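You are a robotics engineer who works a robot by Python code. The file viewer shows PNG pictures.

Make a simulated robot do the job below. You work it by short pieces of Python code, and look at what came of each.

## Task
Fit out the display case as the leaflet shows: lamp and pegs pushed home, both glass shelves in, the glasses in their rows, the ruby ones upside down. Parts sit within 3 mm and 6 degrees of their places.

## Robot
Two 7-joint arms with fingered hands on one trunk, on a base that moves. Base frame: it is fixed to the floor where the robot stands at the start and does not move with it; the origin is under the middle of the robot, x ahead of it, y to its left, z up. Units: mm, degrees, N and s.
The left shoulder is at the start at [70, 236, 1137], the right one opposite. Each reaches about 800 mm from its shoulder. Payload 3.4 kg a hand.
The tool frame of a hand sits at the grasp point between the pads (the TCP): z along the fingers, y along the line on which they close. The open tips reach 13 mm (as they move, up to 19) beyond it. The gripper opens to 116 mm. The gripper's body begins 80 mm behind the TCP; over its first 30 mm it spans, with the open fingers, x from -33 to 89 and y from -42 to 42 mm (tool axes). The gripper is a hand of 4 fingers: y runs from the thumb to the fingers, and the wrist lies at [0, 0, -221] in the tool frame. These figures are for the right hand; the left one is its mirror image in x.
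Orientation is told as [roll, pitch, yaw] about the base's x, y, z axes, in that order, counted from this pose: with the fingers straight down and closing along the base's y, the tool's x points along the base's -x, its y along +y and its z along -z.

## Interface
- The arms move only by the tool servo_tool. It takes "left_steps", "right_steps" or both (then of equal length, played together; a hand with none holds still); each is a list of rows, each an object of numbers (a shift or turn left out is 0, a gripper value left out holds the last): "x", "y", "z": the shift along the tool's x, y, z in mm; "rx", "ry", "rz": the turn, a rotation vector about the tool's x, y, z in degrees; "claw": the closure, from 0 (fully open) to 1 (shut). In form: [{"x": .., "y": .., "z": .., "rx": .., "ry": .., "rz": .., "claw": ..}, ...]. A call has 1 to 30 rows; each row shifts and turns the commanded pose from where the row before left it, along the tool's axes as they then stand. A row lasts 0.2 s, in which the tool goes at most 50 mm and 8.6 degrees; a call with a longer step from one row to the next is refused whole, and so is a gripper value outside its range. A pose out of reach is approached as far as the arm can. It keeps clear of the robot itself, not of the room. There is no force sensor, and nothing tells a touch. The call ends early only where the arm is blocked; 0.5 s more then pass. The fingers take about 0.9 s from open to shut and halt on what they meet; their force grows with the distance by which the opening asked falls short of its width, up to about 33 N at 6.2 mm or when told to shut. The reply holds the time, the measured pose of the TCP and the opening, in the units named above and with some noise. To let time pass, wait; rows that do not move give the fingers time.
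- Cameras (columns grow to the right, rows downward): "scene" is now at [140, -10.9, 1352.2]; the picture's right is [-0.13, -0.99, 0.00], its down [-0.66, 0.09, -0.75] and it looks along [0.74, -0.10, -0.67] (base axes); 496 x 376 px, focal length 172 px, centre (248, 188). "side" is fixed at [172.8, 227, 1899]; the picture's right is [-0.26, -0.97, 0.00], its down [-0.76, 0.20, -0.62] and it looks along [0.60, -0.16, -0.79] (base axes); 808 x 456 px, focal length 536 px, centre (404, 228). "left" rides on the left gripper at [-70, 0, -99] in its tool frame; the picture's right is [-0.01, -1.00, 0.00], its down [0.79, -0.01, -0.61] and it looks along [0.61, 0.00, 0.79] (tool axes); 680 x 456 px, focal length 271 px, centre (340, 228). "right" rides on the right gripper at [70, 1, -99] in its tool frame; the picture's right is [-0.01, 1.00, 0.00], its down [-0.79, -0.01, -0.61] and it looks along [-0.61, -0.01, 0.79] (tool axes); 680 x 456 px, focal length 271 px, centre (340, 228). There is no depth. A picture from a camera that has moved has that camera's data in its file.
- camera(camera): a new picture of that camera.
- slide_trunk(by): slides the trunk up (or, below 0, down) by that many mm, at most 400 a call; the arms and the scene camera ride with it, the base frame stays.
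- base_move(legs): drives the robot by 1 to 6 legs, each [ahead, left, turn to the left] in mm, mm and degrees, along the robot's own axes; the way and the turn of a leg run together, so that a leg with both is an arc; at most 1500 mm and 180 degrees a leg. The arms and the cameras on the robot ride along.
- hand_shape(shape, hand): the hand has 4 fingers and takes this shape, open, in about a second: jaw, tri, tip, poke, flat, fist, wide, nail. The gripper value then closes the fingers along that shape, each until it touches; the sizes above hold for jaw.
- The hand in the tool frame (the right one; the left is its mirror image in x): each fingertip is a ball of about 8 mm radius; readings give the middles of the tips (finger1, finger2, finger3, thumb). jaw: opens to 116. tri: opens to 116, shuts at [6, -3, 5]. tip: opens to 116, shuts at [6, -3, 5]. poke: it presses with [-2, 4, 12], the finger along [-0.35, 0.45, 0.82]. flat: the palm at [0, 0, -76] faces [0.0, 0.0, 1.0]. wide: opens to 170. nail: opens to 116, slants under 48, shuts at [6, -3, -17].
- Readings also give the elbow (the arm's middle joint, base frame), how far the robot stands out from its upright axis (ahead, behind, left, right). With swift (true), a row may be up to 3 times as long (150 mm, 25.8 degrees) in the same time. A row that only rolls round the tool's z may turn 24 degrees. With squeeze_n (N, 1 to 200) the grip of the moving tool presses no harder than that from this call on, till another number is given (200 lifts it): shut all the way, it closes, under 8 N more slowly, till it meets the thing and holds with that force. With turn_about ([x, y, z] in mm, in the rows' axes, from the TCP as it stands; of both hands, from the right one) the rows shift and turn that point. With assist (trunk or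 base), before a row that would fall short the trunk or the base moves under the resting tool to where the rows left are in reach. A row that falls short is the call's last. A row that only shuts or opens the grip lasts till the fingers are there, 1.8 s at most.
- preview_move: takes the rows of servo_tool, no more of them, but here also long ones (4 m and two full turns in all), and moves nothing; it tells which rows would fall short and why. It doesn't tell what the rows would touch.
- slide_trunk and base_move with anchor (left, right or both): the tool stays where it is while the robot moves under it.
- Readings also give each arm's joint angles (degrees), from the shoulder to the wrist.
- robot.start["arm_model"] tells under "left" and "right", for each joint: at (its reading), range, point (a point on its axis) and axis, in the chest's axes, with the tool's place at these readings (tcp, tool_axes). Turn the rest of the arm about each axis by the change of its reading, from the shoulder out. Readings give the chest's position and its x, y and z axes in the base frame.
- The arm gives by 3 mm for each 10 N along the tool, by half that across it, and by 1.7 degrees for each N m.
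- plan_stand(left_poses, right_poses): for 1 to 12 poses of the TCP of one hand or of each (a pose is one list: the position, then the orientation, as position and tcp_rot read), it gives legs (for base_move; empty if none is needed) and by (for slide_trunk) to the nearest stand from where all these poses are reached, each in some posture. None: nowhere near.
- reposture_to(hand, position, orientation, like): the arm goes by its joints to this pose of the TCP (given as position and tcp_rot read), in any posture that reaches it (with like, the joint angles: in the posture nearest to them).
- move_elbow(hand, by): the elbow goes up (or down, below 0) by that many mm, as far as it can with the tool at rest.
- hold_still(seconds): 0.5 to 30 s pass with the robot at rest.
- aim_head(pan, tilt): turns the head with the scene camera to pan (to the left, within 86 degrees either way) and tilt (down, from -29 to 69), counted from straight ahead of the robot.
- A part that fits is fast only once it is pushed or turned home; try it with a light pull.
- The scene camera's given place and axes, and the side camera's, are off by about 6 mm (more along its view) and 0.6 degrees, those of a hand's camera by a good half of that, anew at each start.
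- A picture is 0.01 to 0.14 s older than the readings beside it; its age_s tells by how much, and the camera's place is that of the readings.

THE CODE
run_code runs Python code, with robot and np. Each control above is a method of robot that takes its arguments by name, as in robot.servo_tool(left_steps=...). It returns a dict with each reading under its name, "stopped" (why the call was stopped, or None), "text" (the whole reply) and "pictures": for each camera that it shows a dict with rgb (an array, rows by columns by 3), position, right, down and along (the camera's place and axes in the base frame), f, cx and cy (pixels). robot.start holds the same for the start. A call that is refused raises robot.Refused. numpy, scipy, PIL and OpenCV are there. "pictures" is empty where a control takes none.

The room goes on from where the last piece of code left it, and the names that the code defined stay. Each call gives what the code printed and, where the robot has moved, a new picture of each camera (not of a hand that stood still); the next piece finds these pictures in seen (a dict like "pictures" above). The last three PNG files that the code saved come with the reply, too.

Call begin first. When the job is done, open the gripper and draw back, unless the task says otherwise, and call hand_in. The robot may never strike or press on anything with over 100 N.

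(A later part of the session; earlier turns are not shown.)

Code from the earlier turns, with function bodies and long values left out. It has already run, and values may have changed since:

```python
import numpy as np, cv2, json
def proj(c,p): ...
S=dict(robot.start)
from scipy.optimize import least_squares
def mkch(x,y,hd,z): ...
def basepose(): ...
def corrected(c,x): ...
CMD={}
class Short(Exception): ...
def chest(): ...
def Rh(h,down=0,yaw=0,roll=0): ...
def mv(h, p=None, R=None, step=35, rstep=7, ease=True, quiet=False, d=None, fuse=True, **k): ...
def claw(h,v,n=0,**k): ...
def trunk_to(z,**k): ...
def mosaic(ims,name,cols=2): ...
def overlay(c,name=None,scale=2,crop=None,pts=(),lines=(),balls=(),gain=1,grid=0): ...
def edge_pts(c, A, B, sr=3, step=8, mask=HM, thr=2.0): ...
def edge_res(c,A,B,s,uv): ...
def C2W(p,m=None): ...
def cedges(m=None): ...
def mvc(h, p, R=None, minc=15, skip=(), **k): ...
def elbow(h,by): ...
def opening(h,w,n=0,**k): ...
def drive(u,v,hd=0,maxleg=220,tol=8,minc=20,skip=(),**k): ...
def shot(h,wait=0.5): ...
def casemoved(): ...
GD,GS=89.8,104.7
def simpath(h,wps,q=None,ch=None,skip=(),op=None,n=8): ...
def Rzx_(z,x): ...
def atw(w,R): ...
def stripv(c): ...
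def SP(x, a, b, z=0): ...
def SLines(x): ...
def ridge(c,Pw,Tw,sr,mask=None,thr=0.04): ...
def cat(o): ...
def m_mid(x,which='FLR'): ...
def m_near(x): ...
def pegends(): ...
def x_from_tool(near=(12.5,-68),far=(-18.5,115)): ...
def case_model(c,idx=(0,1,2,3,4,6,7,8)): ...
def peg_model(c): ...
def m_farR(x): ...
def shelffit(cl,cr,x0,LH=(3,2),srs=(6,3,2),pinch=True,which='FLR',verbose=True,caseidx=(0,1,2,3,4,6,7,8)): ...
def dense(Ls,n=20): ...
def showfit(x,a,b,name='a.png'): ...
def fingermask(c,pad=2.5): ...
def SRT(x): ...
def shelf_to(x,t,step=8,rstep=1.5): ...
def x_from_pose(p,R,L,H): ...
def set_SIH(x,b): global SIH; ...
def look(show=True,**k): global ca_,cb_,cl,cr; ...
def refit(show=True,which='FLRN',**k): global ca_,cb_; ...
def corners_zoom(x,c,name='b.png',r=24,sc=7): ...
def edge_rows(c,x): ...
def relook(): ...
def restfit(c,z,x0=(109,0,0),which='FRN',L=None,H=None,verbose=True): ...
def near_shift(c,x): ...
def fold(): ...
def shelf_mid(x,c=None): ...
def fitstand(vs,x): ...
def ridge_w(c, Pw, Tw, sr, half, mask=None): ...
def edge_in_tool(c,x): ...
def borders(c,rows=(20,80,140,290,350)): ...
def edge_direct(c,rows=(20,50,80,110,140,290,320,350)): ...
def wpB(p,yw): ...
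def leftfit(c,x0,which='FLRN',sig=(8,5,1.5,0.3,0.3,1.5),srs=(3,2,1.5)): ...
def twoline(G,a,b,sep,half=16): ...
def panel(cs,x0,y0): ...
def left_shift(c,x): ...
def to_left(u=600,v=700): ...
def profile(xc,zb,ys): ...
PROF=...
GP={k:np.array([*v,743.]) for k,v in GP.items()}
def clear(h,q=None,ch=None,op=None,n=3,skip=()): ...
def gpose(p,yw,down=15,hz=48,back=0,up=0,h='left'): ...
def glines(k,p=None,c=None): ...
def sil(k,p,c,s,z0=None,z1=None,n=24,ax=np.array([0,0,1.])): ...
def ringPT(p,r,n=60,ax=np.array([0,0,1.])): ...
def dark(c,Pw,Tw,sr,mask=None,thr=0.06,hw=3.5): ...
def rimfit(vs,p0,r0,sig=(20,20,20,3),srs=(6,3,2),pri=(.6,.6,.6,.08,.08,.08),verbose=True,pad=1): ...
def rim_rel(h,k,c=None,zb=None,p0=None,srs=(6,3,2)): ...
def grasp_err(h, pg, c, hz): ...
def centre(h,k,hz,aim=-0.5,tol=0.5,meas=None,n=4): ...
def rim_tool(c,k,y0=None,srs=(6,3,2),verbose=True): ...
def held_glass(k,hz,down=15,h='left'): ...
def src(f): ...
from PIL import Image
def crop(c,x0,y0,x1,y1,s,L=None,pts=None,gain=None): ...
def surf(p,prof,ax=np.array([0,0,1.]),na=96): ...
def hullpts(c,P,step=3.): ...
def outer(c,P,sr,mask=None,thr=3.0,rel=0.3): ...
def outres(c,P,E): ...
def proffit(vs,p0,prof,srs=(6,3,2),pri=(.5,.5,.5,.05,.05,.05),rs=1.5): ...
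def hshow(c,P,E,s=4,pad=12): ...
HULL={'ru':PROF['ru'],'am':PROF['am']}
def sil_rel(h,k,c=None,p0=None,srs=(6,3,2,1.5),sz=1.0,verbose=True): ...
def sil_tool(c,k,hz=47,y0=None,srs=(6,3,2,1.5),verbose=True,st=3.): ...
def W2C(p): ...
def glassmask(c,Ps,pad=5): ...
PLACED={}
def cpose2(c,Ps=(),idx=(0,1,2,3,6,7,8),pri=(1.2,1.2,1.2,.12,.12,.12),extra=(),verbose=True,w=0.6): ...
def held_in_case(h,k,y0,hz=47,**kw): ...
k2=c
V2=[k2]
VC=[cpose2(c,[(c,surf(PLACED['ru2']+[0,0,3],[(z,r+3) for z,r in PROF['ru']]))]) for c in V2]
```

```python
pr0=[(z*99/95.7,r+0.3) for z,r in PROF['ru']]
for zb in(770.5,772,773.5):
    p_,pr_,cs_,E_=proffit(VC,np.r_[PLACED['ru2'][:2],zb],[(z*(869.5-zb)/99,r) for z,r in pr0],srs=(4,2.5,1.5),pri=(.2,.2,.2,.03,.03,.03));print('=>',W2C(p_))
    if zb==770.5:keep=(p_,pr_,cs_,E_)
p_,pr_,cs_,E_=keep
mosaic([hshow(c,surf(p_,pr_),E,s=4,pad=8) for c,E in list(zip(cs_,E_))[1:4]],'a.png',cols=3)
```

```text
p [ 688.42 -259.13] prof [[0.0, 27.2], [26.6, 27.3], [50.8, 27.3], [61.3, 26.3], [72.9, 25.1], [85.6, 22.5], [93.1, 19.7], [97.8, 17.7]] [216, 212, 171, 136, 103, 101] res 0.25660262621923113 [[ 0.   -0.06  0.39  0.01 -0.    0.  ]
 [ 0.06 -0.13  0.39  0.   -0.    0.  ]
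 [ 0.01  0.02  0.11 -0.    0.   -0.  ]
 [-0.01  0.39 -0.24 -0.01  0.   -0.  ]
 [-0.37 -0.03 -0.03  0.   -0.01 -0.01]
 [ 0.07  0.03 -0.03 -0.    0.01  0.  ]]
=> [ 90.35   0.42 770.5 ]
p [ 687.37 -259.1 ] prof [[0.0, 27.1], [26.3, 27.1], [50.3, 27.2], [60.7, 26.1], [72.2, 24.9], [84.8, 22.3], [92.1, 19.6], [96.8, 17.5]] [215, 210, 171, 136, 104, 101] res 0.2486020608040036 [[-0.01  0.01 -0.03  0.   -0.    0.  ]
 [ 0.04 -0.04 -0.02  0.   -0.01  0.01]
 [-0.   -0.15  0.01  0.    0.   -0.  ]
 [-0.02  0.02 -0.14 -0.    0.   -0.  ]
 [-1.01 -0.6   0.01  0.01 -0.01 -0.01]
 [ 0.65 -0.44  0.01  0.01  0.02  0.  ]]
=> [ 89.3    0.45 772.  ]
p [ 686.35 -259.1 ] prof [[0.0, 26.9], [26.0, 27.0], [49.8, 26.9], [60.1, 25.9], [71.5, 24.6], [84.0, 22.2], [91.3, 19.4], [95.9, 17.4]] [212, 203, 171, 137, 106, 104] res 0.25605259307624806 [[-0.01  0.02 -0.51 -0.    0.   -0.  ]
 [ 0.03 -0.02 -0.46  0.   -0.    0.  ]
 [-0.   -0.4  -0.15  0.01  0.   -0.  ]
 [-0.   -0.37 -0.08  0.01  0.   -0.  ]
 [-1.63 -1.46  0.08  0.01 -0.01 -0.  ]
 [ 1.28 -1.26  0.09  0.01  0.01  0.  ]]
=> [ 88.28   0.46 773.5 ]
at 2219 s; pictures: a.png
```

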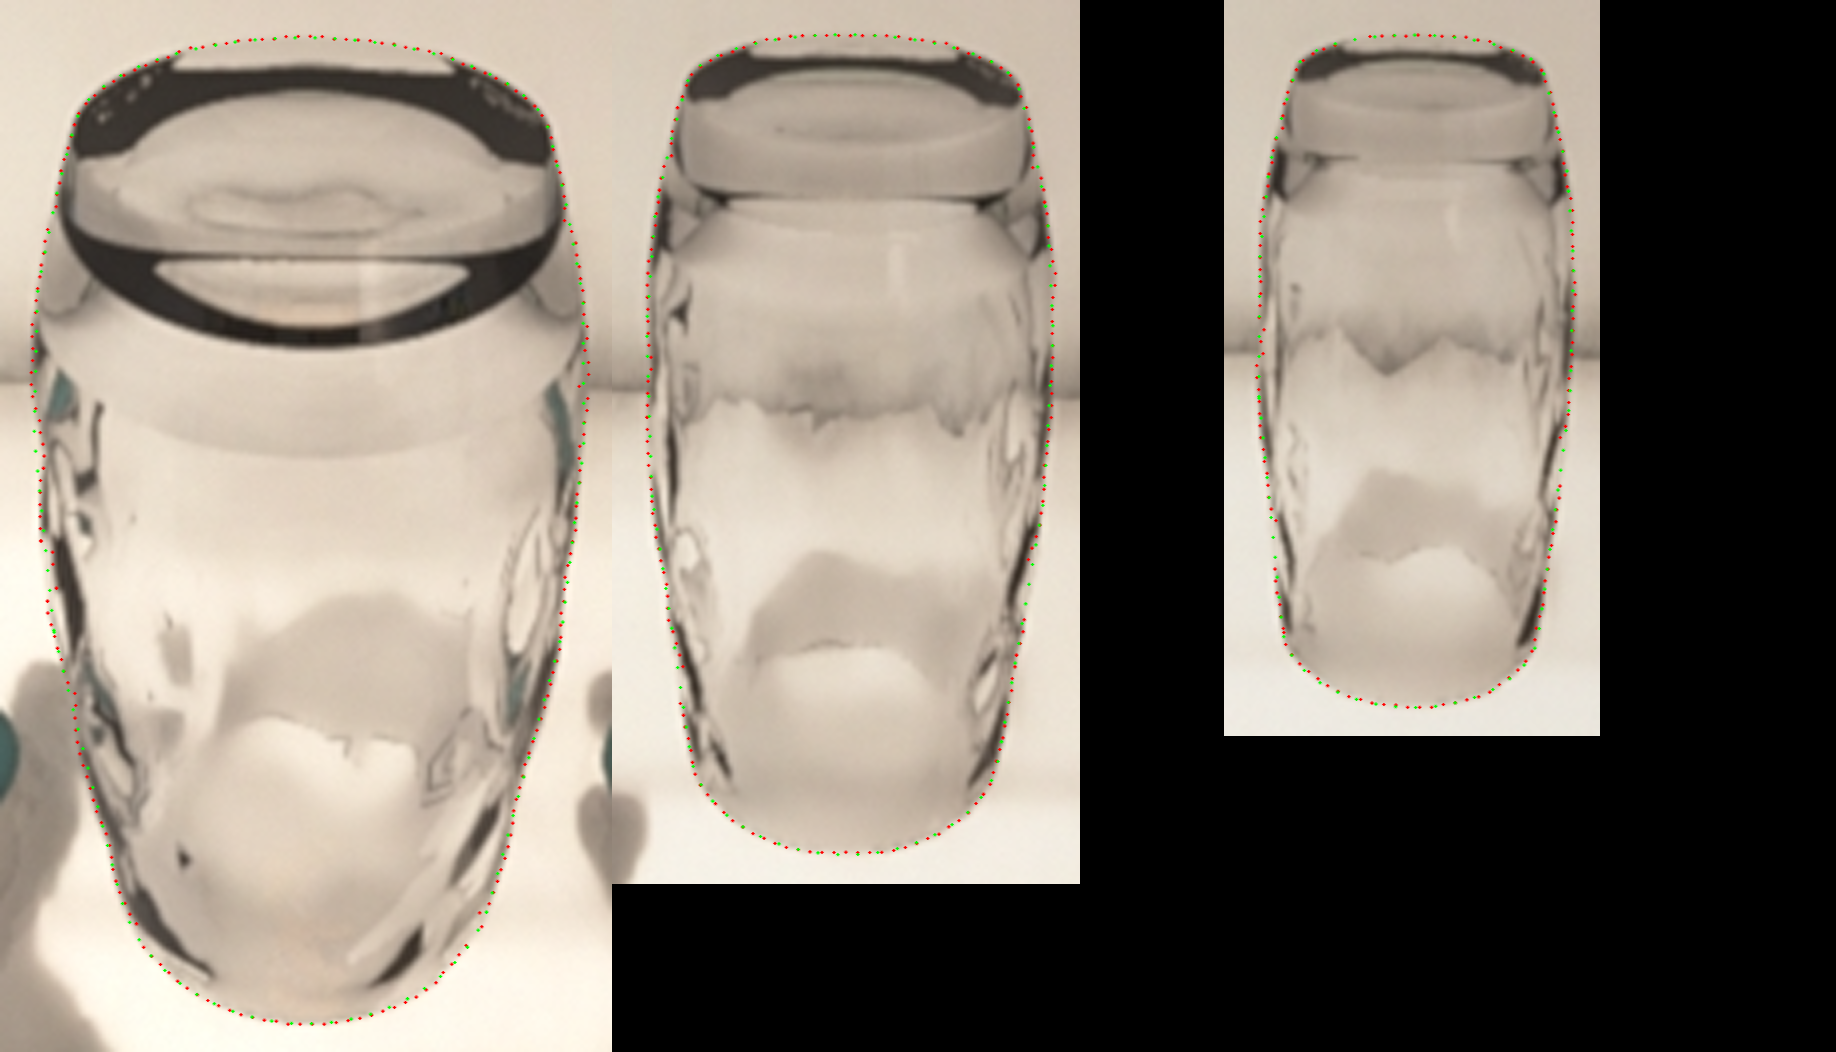

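```python
PROF['ru']=[tuple(x) for x in pr_.round(2).tolist()];HULL['ru']=PROF['ru'];PLACED['ru2']=p_.copy();GP['ru2']=p_.copy();FINAL={'ru2':W2C(p_)}
mvc('left',C2W((-70,0,870)),Rh('left',12,0),step=25,minc=20)
mvc('left',[517,-260,910],Rh('left',12,0),step=25,minc=20)
elbow('left',-60);print(S['left_joint angles'],casemoved())
```

```text
left -> [ 528.08 -260.55  870.  ] err [-1.3 -0.7  0.4] [-0.02 -0.    0.  ] q [  7  29 -27 117 -24 -47 142] open 71.4
   clear [(87, 'tip', 'block'), (88, 'tip', 'shelf1'), (95, 'box', 'table')] elbow [ 64. -92. 851.]
left -> [ 517. -260.  910.] err [-1.4 -0.8 -0. ] [-0.08  0.1  -0.19] q [  9  31 -27 124 -18 -53 139] open 71.4
   clear [(82, 'tip', 'shelf1'), (128, 'tip', 'block'), (136, 'box', 'table')] elbow [ 71. -84. 861.]
!! left hand out of reach, approached as far as the arm can : row 1
elbow [  39. -164.  827.] [1.3, 12.2, -14.6, 123.6, -15.3, -47.8, 115.6] [-1.4 -0.5 -0.2] [-0.06  0.1  -0.19] [(82, 'tip', 'shelf1'), (128, 'tip', 'block'), (136, 'box', 'table')]
[1.3, 12.2, -14.6, 123.6, -15.3, -47.8, 115.6] [[0.0, 0.0], [0.0, 0.0], [0.0, 0.0], [0.0, 0.0]]
at 2224 s; pictures: scene, left, side
```

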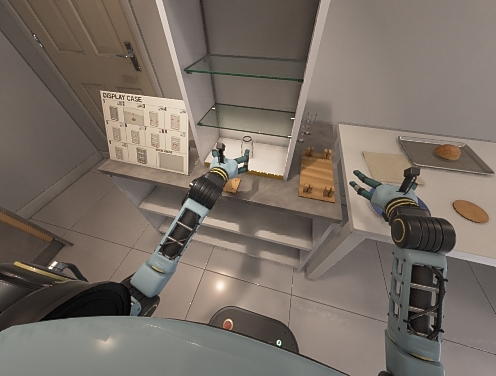

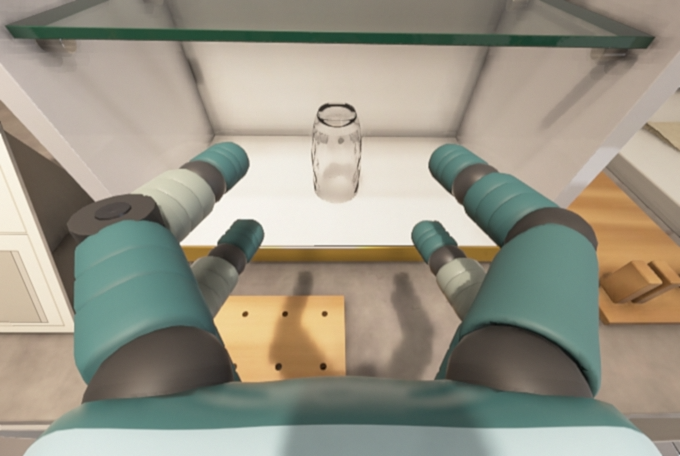

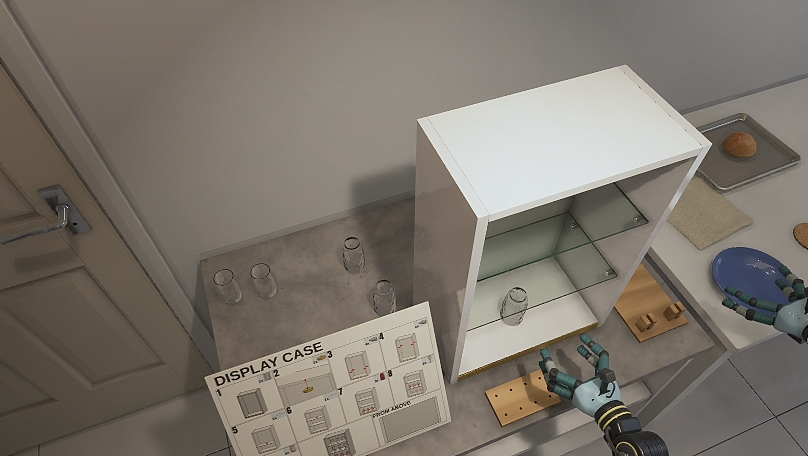

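```python
def trunkc(z,minc=20,skip=(),**k):
    b=basepose();z0=chest()[0][2];worst=(999,)
    for s in np.linspace(0.1,1,10):
        for h in('left','right'): worst=min(worst,clear(h,None,mkch(b[0],b[1],b[2],z0+(z-z0)*s),n=1,skip=skip)[0]+(h,))
    if worst[0]<minc: raise Short('trunk too close %s'%(worst,))
    trunk_to(z,**k)
def goleft(u,v):
    b=basepose();drive(-125,b[1],0,maxleg=300);trunkc(1430);drive(-130,-100,-45,maxleg=500,tol=25);drive(-120,250,-90,maxleg=500,tol=25);drive(100,680,-90,maxleg=500,tol=15);drive(400,700,-90,maxleg=320);drive(u,710,-90,maxleg=300)
    if abs(v-710)>8:drive(u,v,-90)
def gofront(v,zc=1090,u=-60):
    b=basepose()
    if abs(b[1]-712)>12:drive(b[0],712,-90,maxleg=400)
    drive(400,700,-90,maxleg=300);drive(100,680,-90,maxleg=320,tol=15);drive(-120,250,-90,maxleg=500,tol=25);drive(-130,-100,-45,maxleg=400,tol=25);drive(-120,v,0,maxleg=500);trunkc(zc);drive(u,v,0)
goleft(645,760);print(CMD['left'][0],clear('left'),clear('right'))
```

```text
base [-131.  -444.9    0. ] legs 1 t 2225.5 clear (85, 'tip', 'shelf1', 'left')
chest [-121.99 -448.78 1427.9 ]
base [-131.3 -122.6  -45.6] legs 1 t 2233.1 clear (101, 'tip', 'caseT', 'left')
base [-113.9  252.   -89.7] legs 1 t 2236.1 clear (161, 'tip', 'caseT', 'left')
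base [ 98.9 683.  -90.4] legs 1 t 2239.4 clear (282, 'elbow', 'leaf8', 'left')
base [402.7 700.3 -89.7] legs 1 t 2242.1 clear (165, 'tip', 'caseL', 'left')
base [644.6 714.6 -89.8] legs 1 t 2244.5 clear (69, 'elbow', 'handle', 'left')
base [647.6 757.5 -90.1] legs 1 t 2246.3 clear (69, 'elbow', 'handle', 'left')
[ 833.19  174.3  1246.4 ] [(69, 'elbow', 'handle'), (115, 'elbow', 'frame'), (145, 'elbow', 'wall')] [(281, 'tip', 'caseL'), (285, 'tip', 'caseT'), (297, 'tip', 'leaf9')]
at 2246 s; pictures: scene, right, left, side
```

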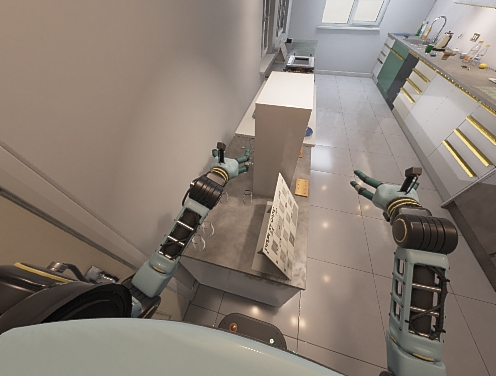

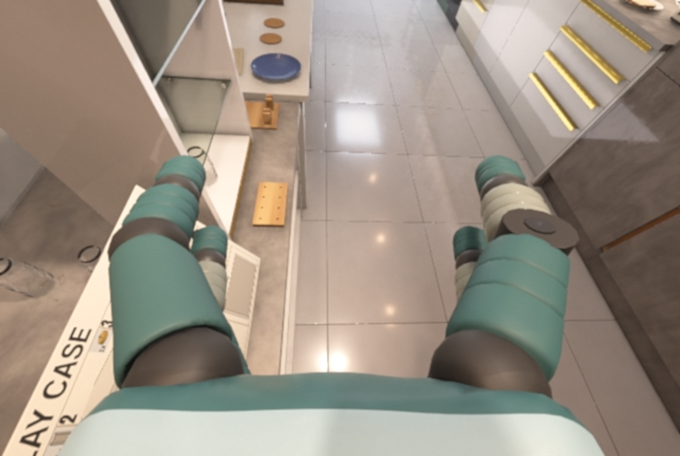

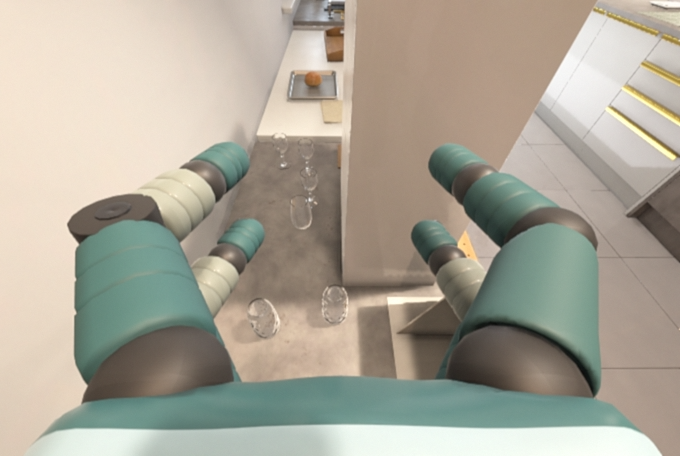

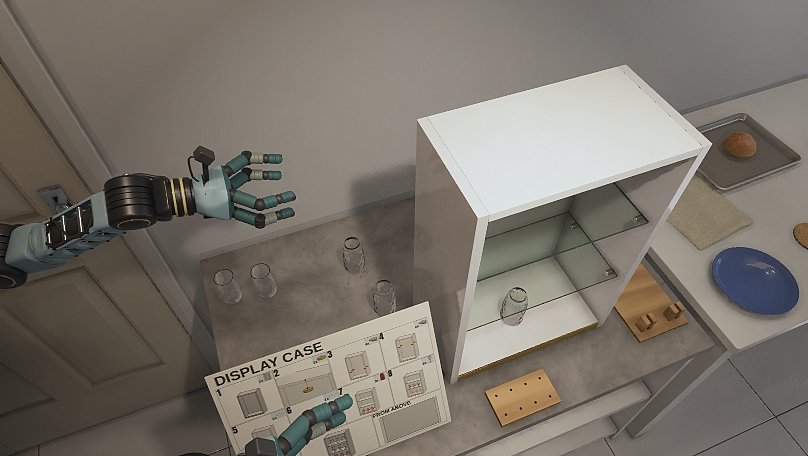

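```python
b=basepose();ch=mkch(b[0],b[1],b[2],1090);g=GP['ru3']
print(clear('left',None,mkch(b[0],b[1],b[2],1300)),clear('left',None,ch),clear('right',None,ch))
simpath('left',[gpose(g,-90,12,47,110,40),gpose(g,-90,12,47,70,0),gpose(g,-90,12,47,0,0)],ch=ch,skip=('ru3',),op=80)
```

```text
[(62, 'elbow', 'handle'), (112, 'elbow', 'frame'), (139, 'finger', 'leaf9')] [(76, 'wrist', 'leaf7'), (92, 'finger', 'am1'), (92, 'finger', 'leaf6')] [(108, 'tip', 'leaf2'), (112, 'tip', 'leaf1'), (112, 'tip', 'leaf3')]
[834. 122. 831.] e 0.0 q [  7.   7. -14. 101. -21. -32. 120.] elbow [911. 629. 823.] (50, 'box', 'table')
[834.  82. 791.] e 0.0 q [ 13.   3. -12.  84. -26. -22. 122.] elbow [892. 598. 831.] (10, 'box', 'table')
[834.  12. 791.] e 0.0 q [ 29.  -1.  -8.  61. -30. -14. 124.] elbow [874. 530. 866.] (10, 'box', 'table')
at 2246 s; pictures: none, as the robot has not moved
```

```python
trunkc(1080);opening('left',82)
mvc('left',*gpose(g,-90,12,47,110,40),step=25,skip=('ru3',));mvc('left',*gpose(g,-90,12,47,70,0),step=15,minc=6,skip=('ru3',))
pg,c=sil_rel('left','ru3',p0=g-[0,0,2],srs=(9,6,3,2,1.5));Image.fromarray(hshow(c,c['P'],c['E'],pad=25)).save('a.png')
```

```text
chest [ 644.6   753.98 1081.2 ]
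left opening 81.0 [[-19.3, 49.9, 4.8], [18.7, 47.4, 5.1], [19.2, -48.2, 5.2], [-18.0, -48.6, 5.7]]
left -> [834.   122.4  830.94] err [ 0.3 -1.4  0.1] [ 0.2   0.02 -0.2 ] q [  6   8 -14 103 -19 -33 118] open 81.3
   clear [(51, 'box', 'table'), (76, 'finger', 'leafbase'), (77, 'hand', 'am1')] elbow [914. 630. 816.]
left -> [834.    82.4  790.94] err [ 1.1 -0.9 -0.3] [-0.   0.  -0.1] q [ 13   4 -12  87 -23 -24 120] open 81.3
   clear [(12, 'box', 'table'), (55, 'finger', 'leafbase'), (62, 'wrist', 'am1')] elbow [897. 600. 818.]
  sil [834.45   7.74 739.8 ] n 148 res 0.48
at 2256 s; pictures: scene, right, left, side, a.png
```

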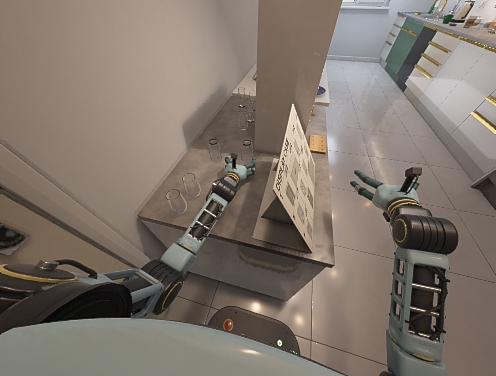

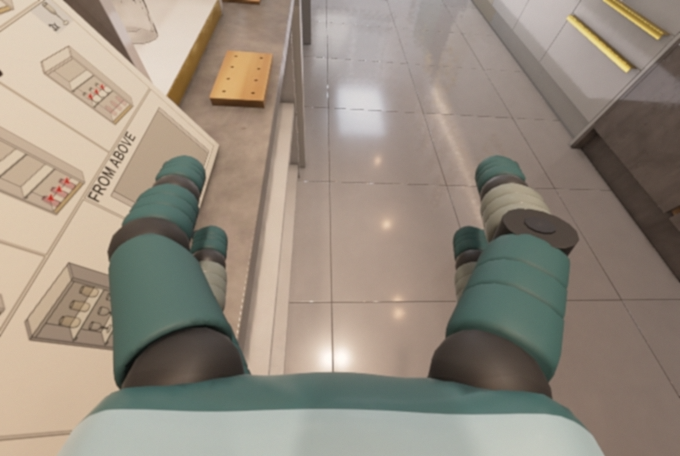

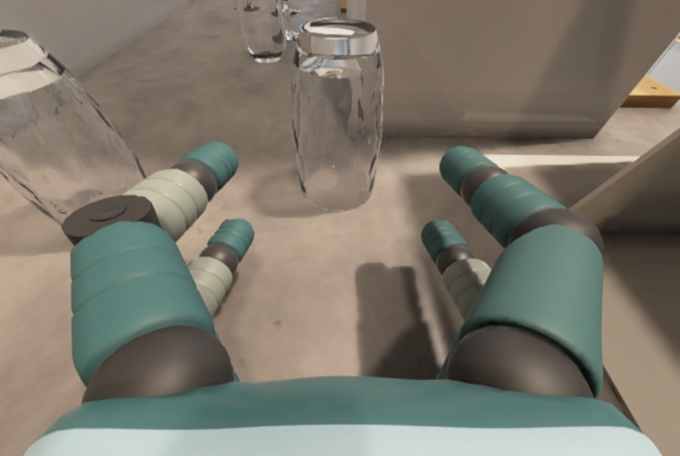

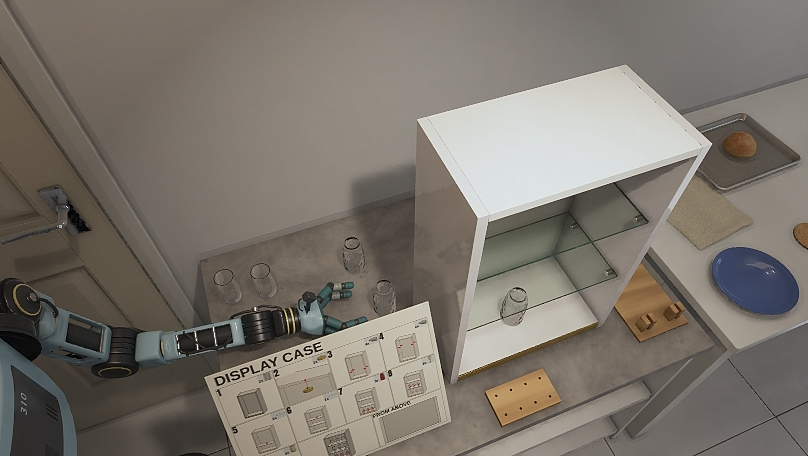

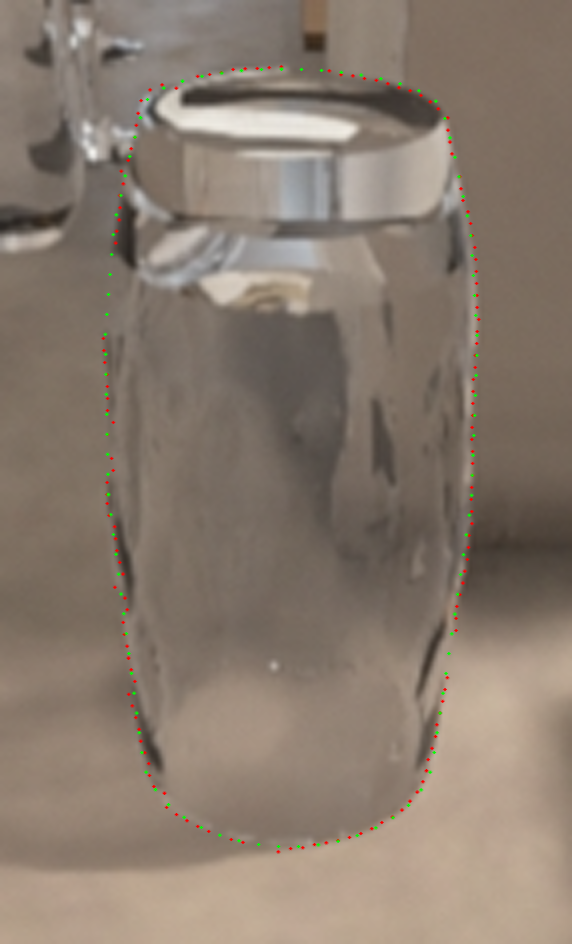

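```python
def centre2(h,k,hz,aim=-0.8,tol=0.7,n=4,y=None):
    for i in range(n):
        c=shot(h);y,b,a=sil_tool(c,k,hz=hz,y0=y,st=0.3,srs=(8,5,3,2,1.5));p,R=CMD[h];d=R@(b-[0,0,4.5]);f=np.r_[R[:2,2],0];f/=np.linalg.norm(f);s=np.r_[R[:2,1],0];s/=np.linalg.norm(s)
        ea,es=d@f-aim,d@s
        if abs(ea)<tol*1.3 and abs(es)<tol:break
        assert abs(ea)<9 and abs(es)<7
        mv(h,d=f*ea+s*es,step=3,quiet=True);y=y.copy();y[:3]-=R.T@(f*ea+s*es)
    return y,c
GP['ru3'][:2]=pg[:2];g=GP['ru3']
mvc('left',*gpose(g,-90,12,47,0,0),step=12,minc=6,skip=('ru3',))
y,c=centre2('left','ru3',47,y=np.array([2,0,4.5,0,0]));Image.fromarray(hshow(*c['tshow'],s=3,pad=30)).save('a.png')
```

```text
left -> [834.45  12.14 790.94] err [-0.6 -0.7 -0.9] [ 0.1   0.02 -0.1 ] q [ 28   1 -10  65 -25 -17 121] open 81.3
   clear [(10, 'box', 'table'), (53, 'finger', 'leafbase'), (57, 'finger', 'ru1')] elbow [878. 532. 856.]
  mid(tool) [2.44 1.17 3.35] tilt fwd 0.0 side 0.0 base: ahead -1.7 side 1.1 below 49.1 n 199 res 0.47
  mid(tool) [ 2.33 -0.11  3.59] tilt fwd -0.5 side -0.1 base: ahead -1.0 side -0.0 below 49.1 n 190 res 0.45
at 2260 s; pictures: scene, left, side, a.png
```

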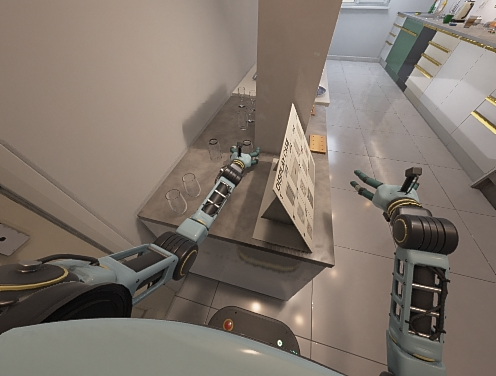

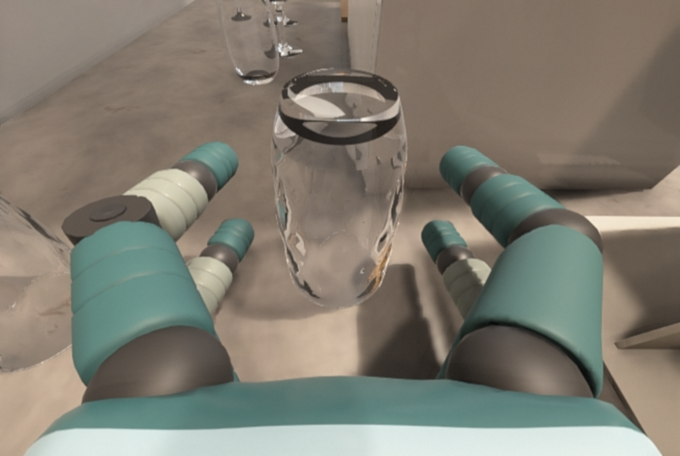

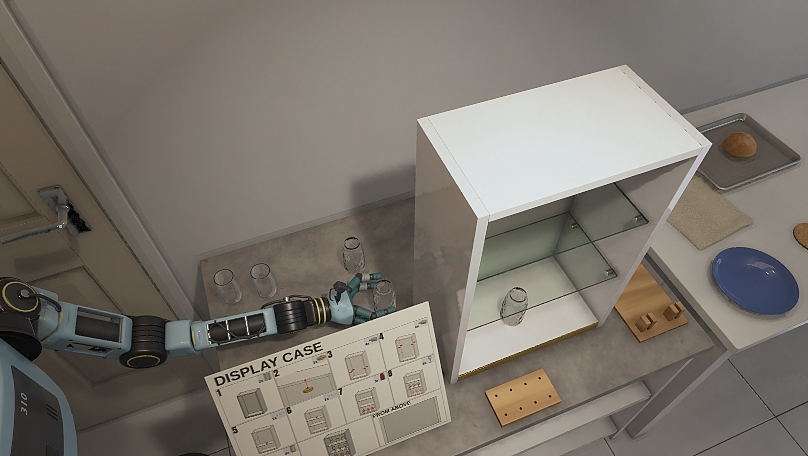

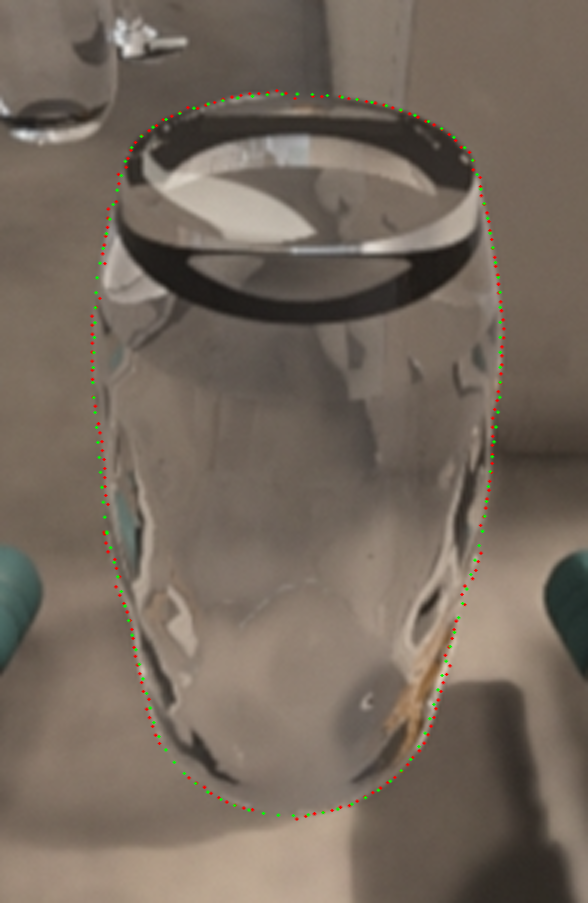

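```python
mv('left',d=[0,0,-2],step=2,quiet=True);y[0]-=2
def grab(h,k,y,hz,down,w=66,sq=7):
    opening(h,w);claw(h,1,squeeze_n=sq);c=shot(h);y,b,a=sil_tool(c,k,hz=hz,y0=y)
    held_glass(k,-(b-[0,0,4.5])@c['tool'][1][2],down,h);mv(h,d=[0,0,25],step=6,quiet=True);c=shot(h);y,b,a=sil_tool(c,k,hz=hz,y0=y);print(S[h+'_opening']);return y
y=grab('left','ru3',y,47,12)
mvc('left',[834,60,890],step=20);mvc('left',[836,178,900],step=25);c=shot('left');y,b_,a_=sil_tool(c,'ru3',y0=y)
```

```text
left opening 64.5 [[-19.0, 39.9, 4.6], [18.6, 39.6, 4.9], [19.0, -40.0, 4.7], [-18.5, -40.1, 5.3]]
left opening 46.8 [[-19.5, 30.9, 5.2], [19.3, 32.0, 4.7], [18.7, -33.0, 3.8], [-18.1, -30.6, 3.7]]
  mid(tool) [ 0.51 -0.41  3.84] tilt fwd -0.0 side -0.2 base: ahead -0.7 side -0.2 below 47.4 n 149 res 0.44
  mid(tool) [ 0.56 -0.28  3.31] tilt fwd -1.6 side -0.2 base: ahead 0.1 side -0.1 below 47.3 n 137 res 0.39
46.8
left -> [834.  60. 890.] err [-0.8 -1.4 -0.2] [ 0.2   0.02 -0.1 ] q [ 23   9 -16  94 -12 -40 116] open 46.8
   clear [(73, 'wrist', 'leaf7'), (78, 'fore', 'am2'), (88, 'tip', 'ru1')] elbow [913. 555. 843.]
left -> [836. 178. 900.] err [1.5 0.2 2. ] [ 0.1   0.06 -0.19] q [  2  13 -15 124 -15 -48 116] open 46.8
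   clear [(76, 'wrist', 'leaf7'), (93, 'finger', 'am1'), (93, 'wrist', 'leaf6')] elbow [937. 651. 813.]
  mid(tool) [ 0.65 -0.59  3.5 ] tilt fwd -1.6 side 0.3 base: ahead 0.2 side -0.9 below 47.4 n 138 res 0.40
at 2270 s; pictures: scene, left, side
```

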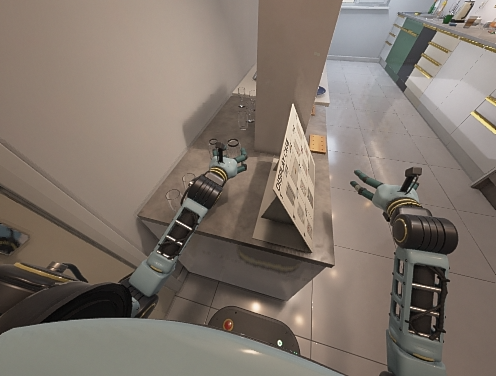

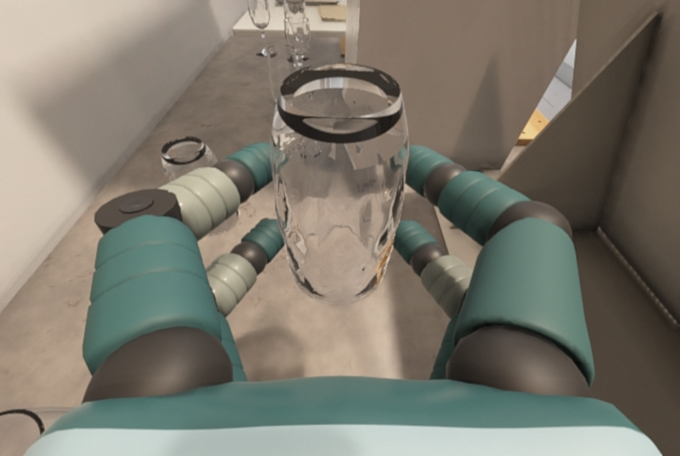

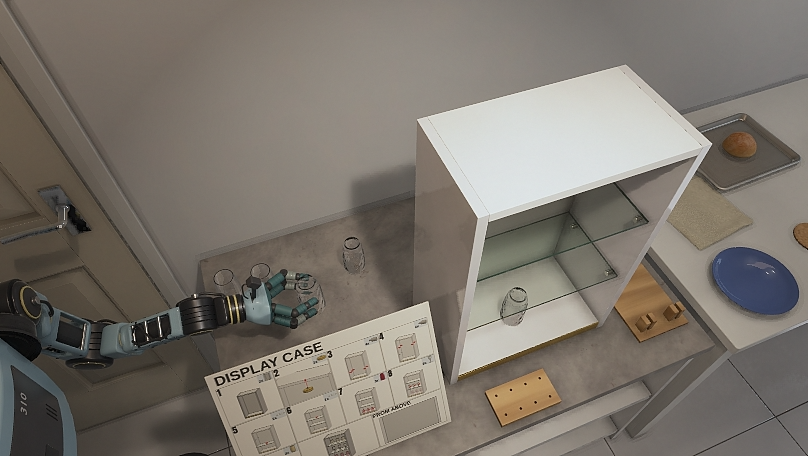

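```python
trunkc(1430);tg=C2W((GD,-GS,770.5));gofront(tg[1]-190)
c=shot('left');y,b_,a_=sil_tool(c,'ru3',y0=y);print(CMD['left'][0],clear('left'),clear('right'))
```

```text
chest [ 643.23  754.33 1426.2 ]
base [645.4 707.7 -90.1] legs 1 t 2276.4 clear (59, 'elbow', 'handle', 'left')
base [400.9 701.1 -90.2] legs 1 t 2278.8 clear (73, 'elbow', 'handle', 'left')
base [105.6 679.8 -89.8] legs 1 t 2281.5 clear (155, 'held', 'caseL', 'left')
base [-121.8  252.3  -89.2] legs 1 t 2285.3 clear (272, 'elbow', 'leaf8', 'left')
base [-129.   -92.6  -45.2] legs 1 t 2288.5 clear (155, 'tip', 'caseT', 'left')
base [-117.1 -554.7    0. ] legs 2 t 2293.7 clear (86, 'held', 'caseT', 'left')
chest [-114.86 -553.15 1091.4 ]
base [ -63.  -551.8   -0.1] legs 1 t 2300.4 clear (67, 'held', 'shelf1', 'left')
  mid(tool) [ 0.74 -0.48  4.46] tilt fwd -2.4 side 0.2 base: ahead 1.8 side -0.7 below 47.7 n 157 res 0.23
[ 518.43 -362.22  913.2 ] [(65, 'held', 'shelf1'), (78, 'tip', 'caseR'), (99, 'held', 'pegRF1')] [(128, 'tip', 'table2'), (145, 'tip', 'rack'), (175, 'tip', 'table')]
at 2301 s; pictures: scene, right, left, side
```

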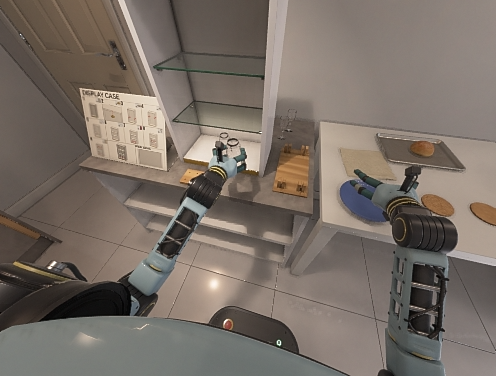

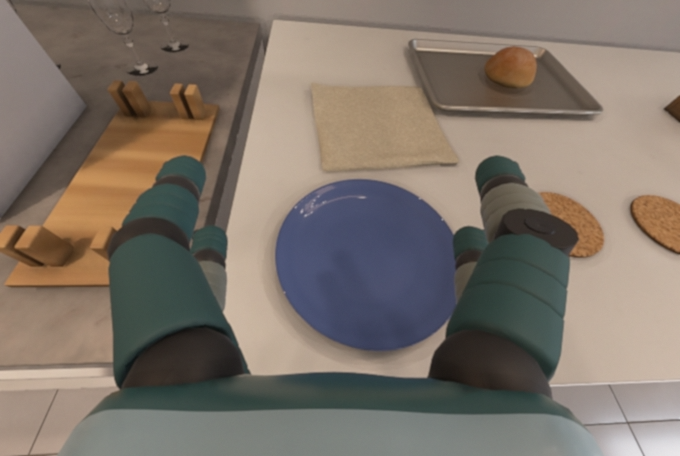

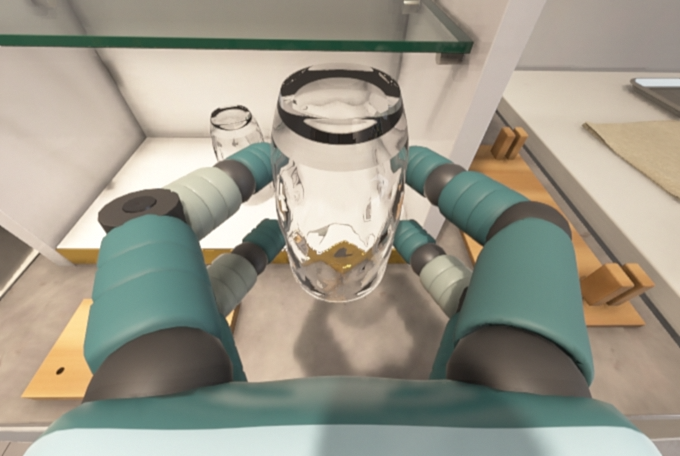

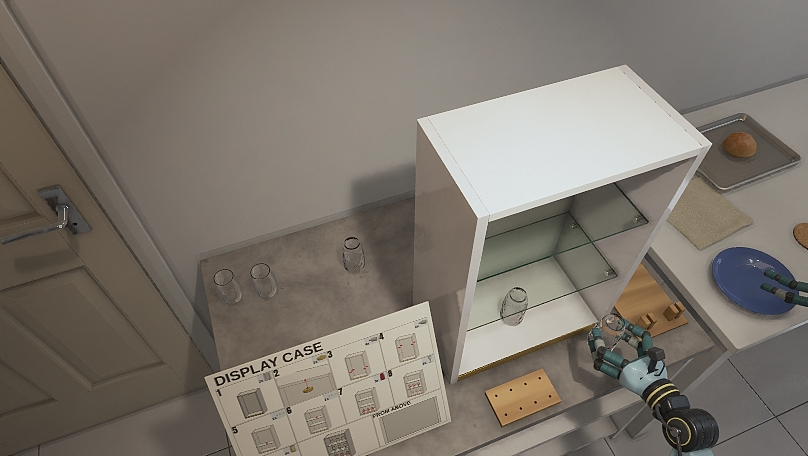

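```python
def ppose(tg,b,down,back=0,up=0,yw=0.36,h='left'):
    R=Rh(h,down,yw);return np.array(tg)-R@b+[0,0,up]-back*np.array([np.cos(np.radians(yw)),np.sin(np.radians(yw)),0]),R
dn=13.8
mvc('left',*ppose(tg,b_,dn,140,9),step=15,skip=('block',));y,bw,aw,c=held_in_case('left','ru3',y)
mvc('left',*ppose(tg,b_,dn,60,6),step=15,skip=('block','caseB'),minc=8);y,bw,aw,c=held_in_case('left','ru3',y)
mvc('left',*ppose(tg,b_,dn,0,4),step=10,skip=('block','caseB'),minc=4);y,bw,aw,c=held_in_case('left','ru3',y)
overlay(c,'a.png',2,lines=dense([list(e) for e in cedges()]))
```

```text
left -> [ 543.79 -364.52  828.28] err [-1.6 -0.6  0.1] [-0.   -0.   -0.16] q [  0  10 -14 109 -21 -35 120] open 46.1
   clear [(28, 'held', 'caseB'), (38, 'held', 'table'), (54, 'finger', 'rack')] elbow [  39. -282.  823.]
  mid(tool) [ 0.78 -0.48  4.5 ] tilt fwd -0.3 side 0.2 base: ahead 0.1 side -0.6 below 47.8 n 151 res 0.27
  cam shift(W) [-0.58  2.7  -1.42] rot [ 0.27 -0.21  0.28] n [0, 10, 0, 16, 21, 29, 25] mean res [None, 0.21, None, -0.31, 0.58, -0.11, 0.33]
  base in case [ -52.07 -102.71  778.04] | by readings [ -52.14 -106.07  779.07] | by CMD [ -50.43 -104.7   779.46] tilt [-0.6 -0.1]
left -> [ 623.79 -364.02  825.28] err [-1.3 -1.  -0.5] [-0.02  0.1  -0.16] q [ 16   7 -14  89 -19 -31 120] open 46.1
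   clear [(23, 'finger', 'caseR'), (36, 'held', 'table'), (53, 'finger', 'rack')] elbow [ 112. -293.  838.]
  mid(tool) [ 0.76 -0.43  4.49] tilt fwd -0.9 side 0.1 base: ahead 0.5 side -0.5 below 47.7 n 140 res 0.27
  cam shift(W) [1.05 3.08 0.09] rot [ 0.06 -0.02  0.03] n [0, 2, 0, 0, 16, 11, 10] mean res [None, -0.14, None, None, 0.2, -0.11, 0.26]
  base in case [  29.81 -102.62  776.  ] | by readings [  28.61 -105.77  775.82] | by CMD [  30.03 -104.55  776.48] tilt [-1.1  0.1]
left -> [ 683.78 -363.64  823.28] err [1.3 0.1 0.8] [-0.   -0.   -0.16] q [ 29   4 -14  70 -20 -24 120] open 46.1
   clear [(5, 'cam', 'shelf1'), (21, 'finger', 'caseR'), (33, 'finger', 'ru2')] elbow [ 168. -308.  868.]
  mid(tool) [ 0.77 -0.53  4.49] tilt fwd -0.8 side 0.3 base: ahead 0.5 side -0.7 below 47.7 n 143 res 0.26
  cam shift(W) [0.3  0.   0.38] rot [ 0.02 -0.    0.01] n [0, 0, 0, 0, 13, 0, 0] mean res [None, None, None, None, 0.03, None, None]
  base in case [  90.89 -105.75  774.22] | by readings [  90.55 -105.75  773.81] | by CMD [  90.01 -104.8   774.47] tilt [-0.9  0.3]
at 2309 s; pictures: scene, left, side, a.png
```

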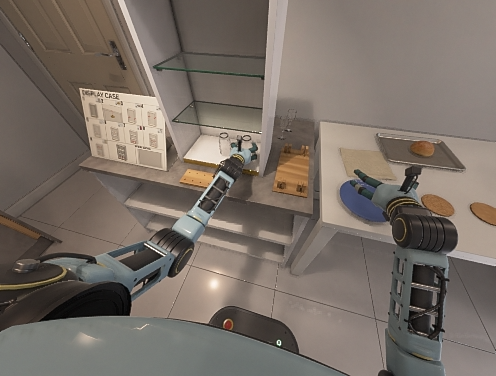

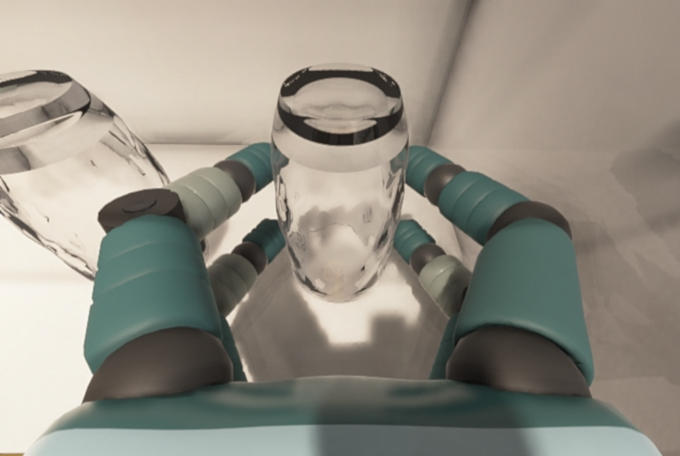

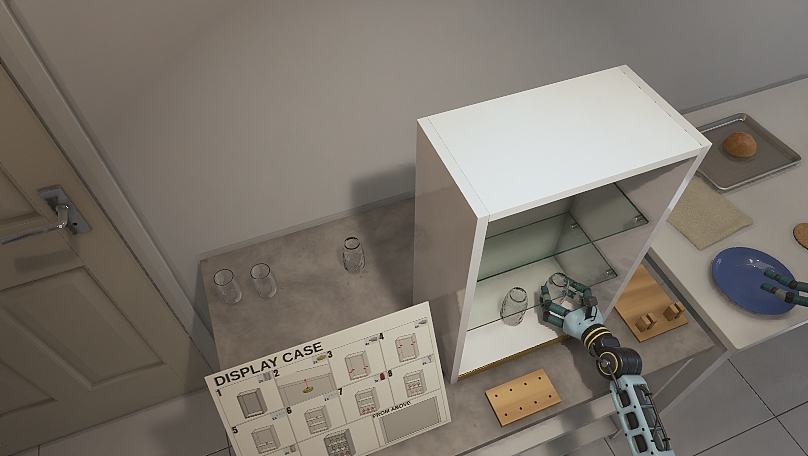

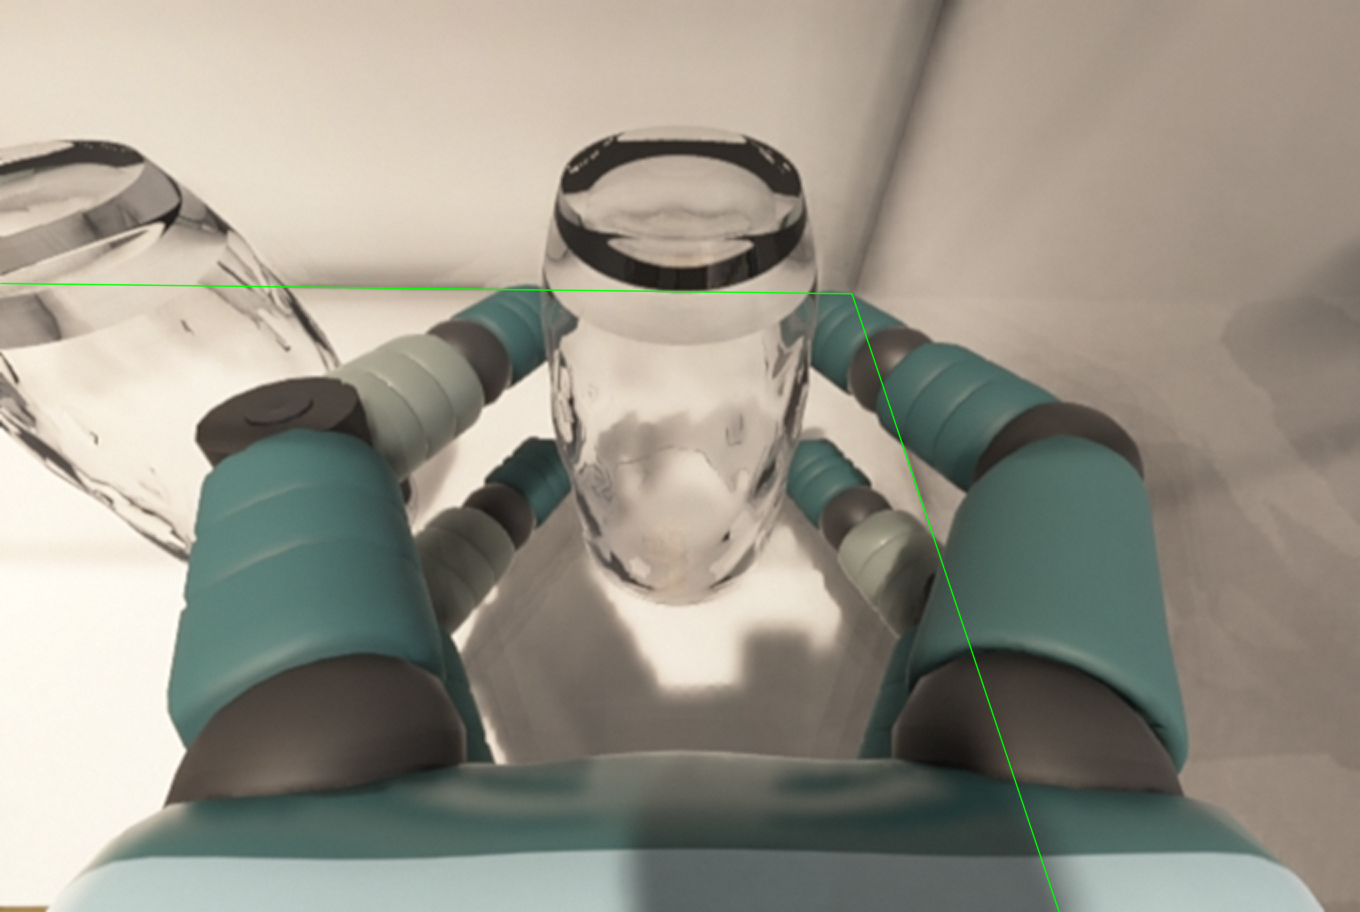

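```python
def cpose2(c,Ps=(),idx=(0,1,2,3,6,7,8),pri=(1.5,1.5,1.5,.12,.12,.12),extra=(),verbose=True,w=0.6,marks=True,excl=()):
    pl={k:p for k,p in PLACED.items() if GP.get(k) is not None and k not in excl};SF={k:surf(p,PROF[k[:2]],na=24) for k,p in pl.items()}
    m=glassmask(c,list(Ps)+[(c,P) for P in SF.values()]);ed=[e for i,e in enumerate(cedges()) if i in idx]+list(extra);cc=c
    mk={}
    if marks:
        for k,p in pl.items():
            P=surf(p,HULL[k[:2]],na=72)
            if ((P-c['position'])@c['along']).min()>20 and np.linalg.norm(p-c['position'])<330 and abs(proj(c,P.mean(0))-[340,228]).max()<420: mk[k]=(P,glassmask(c,list(Ps)+[(c,Q) for j,Q in SF.items() if j!=k]))
    for sr in(7,4,2.5,1.5):
        E=[edge_pts(cc,A,B,min(sr,4),step=5,mask=m) for A,B in ed];EG={k:outer(cc,P,sr,mm) for k,(P,mm) in mk.items()}
        def res(x):
            k=corrected(c,x);return np.concatenate([edge_res(k,A,B,s,uv)/w for (A,B),(s,uv) in zip(ed,E) if len(s)]+[outres(k,mk[j][0],e)/(w*2.5) for j,e in EG.items() if len(e)]+[x/np.array(pri)*2])
        s=least_squares(res,np.zeros(6),loss='soft_l1');cc=corrected(c,s.x)
    if verbose:print('  cam shift(W)',(cc['position']-c['position']).round(2),'rot',s.x[3:].round(2),'n',[len(e[0]) for e in E],'mean res',[round(float(np.mean(edge_res(cc,A,B,*e))),2) if len(e[0]) else None for (A,B),e in zip(ed,E)],{j:(len(e),round(float(np.median(abs(outres(cc,mk[j][0],e)))),2)) for j,e in EG.items() if len(e)})
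    return cc
y,bw,aw,c=held_in_case('left','ru3',y)
y,bw,aw,c=held_in_case('left','ru3',y)
```

```text
mid(tool) [ 0.76 -0.51  4.5 ] tilt fwd -0.9 side 0.2 base: ahead 0.6 side -0.7 below 47.7 n 142 res 0.25
  cam shift(W) [-0.76  1.43  0.89] rot [ 0.04 -0.02  0.  ] n [0, 0, 0, 0, 13, 0, 0] mean res [None, None, None, None, 0.09, None, None] {'ru2': (97, 0.46)}
  base in case [  89.92 -104.15  774.69] | by readings [  90.58 -105.63  773.75] | by CMD [  90.07 -104.74  774.48] tilt [-0.9  0.2]
  mid(tool) [ 0.76 -0.52  4.46] tilt fwd -0.9 side 0.2 base: ahead 0.5 side -0.7 below 47.7 n 143 res 0.24
  cam shift(W) [-0.81  1.4   0.91] rot [ 0.04 -0.02  0.  ] n [0, 0, 0, 0, 13, 0, 0] mean res [None, None, None, None, 0.1, None, None] {'ru2': (97, 0.46)}
  base in case [  89.87 -104.2   774.74] | by readings [  90.58 -105.66  773.77] | by CMD [  90.06 -104.77  774.49] tilt [-1.   0.2]
at 2310 s; pictures: scene, side
```

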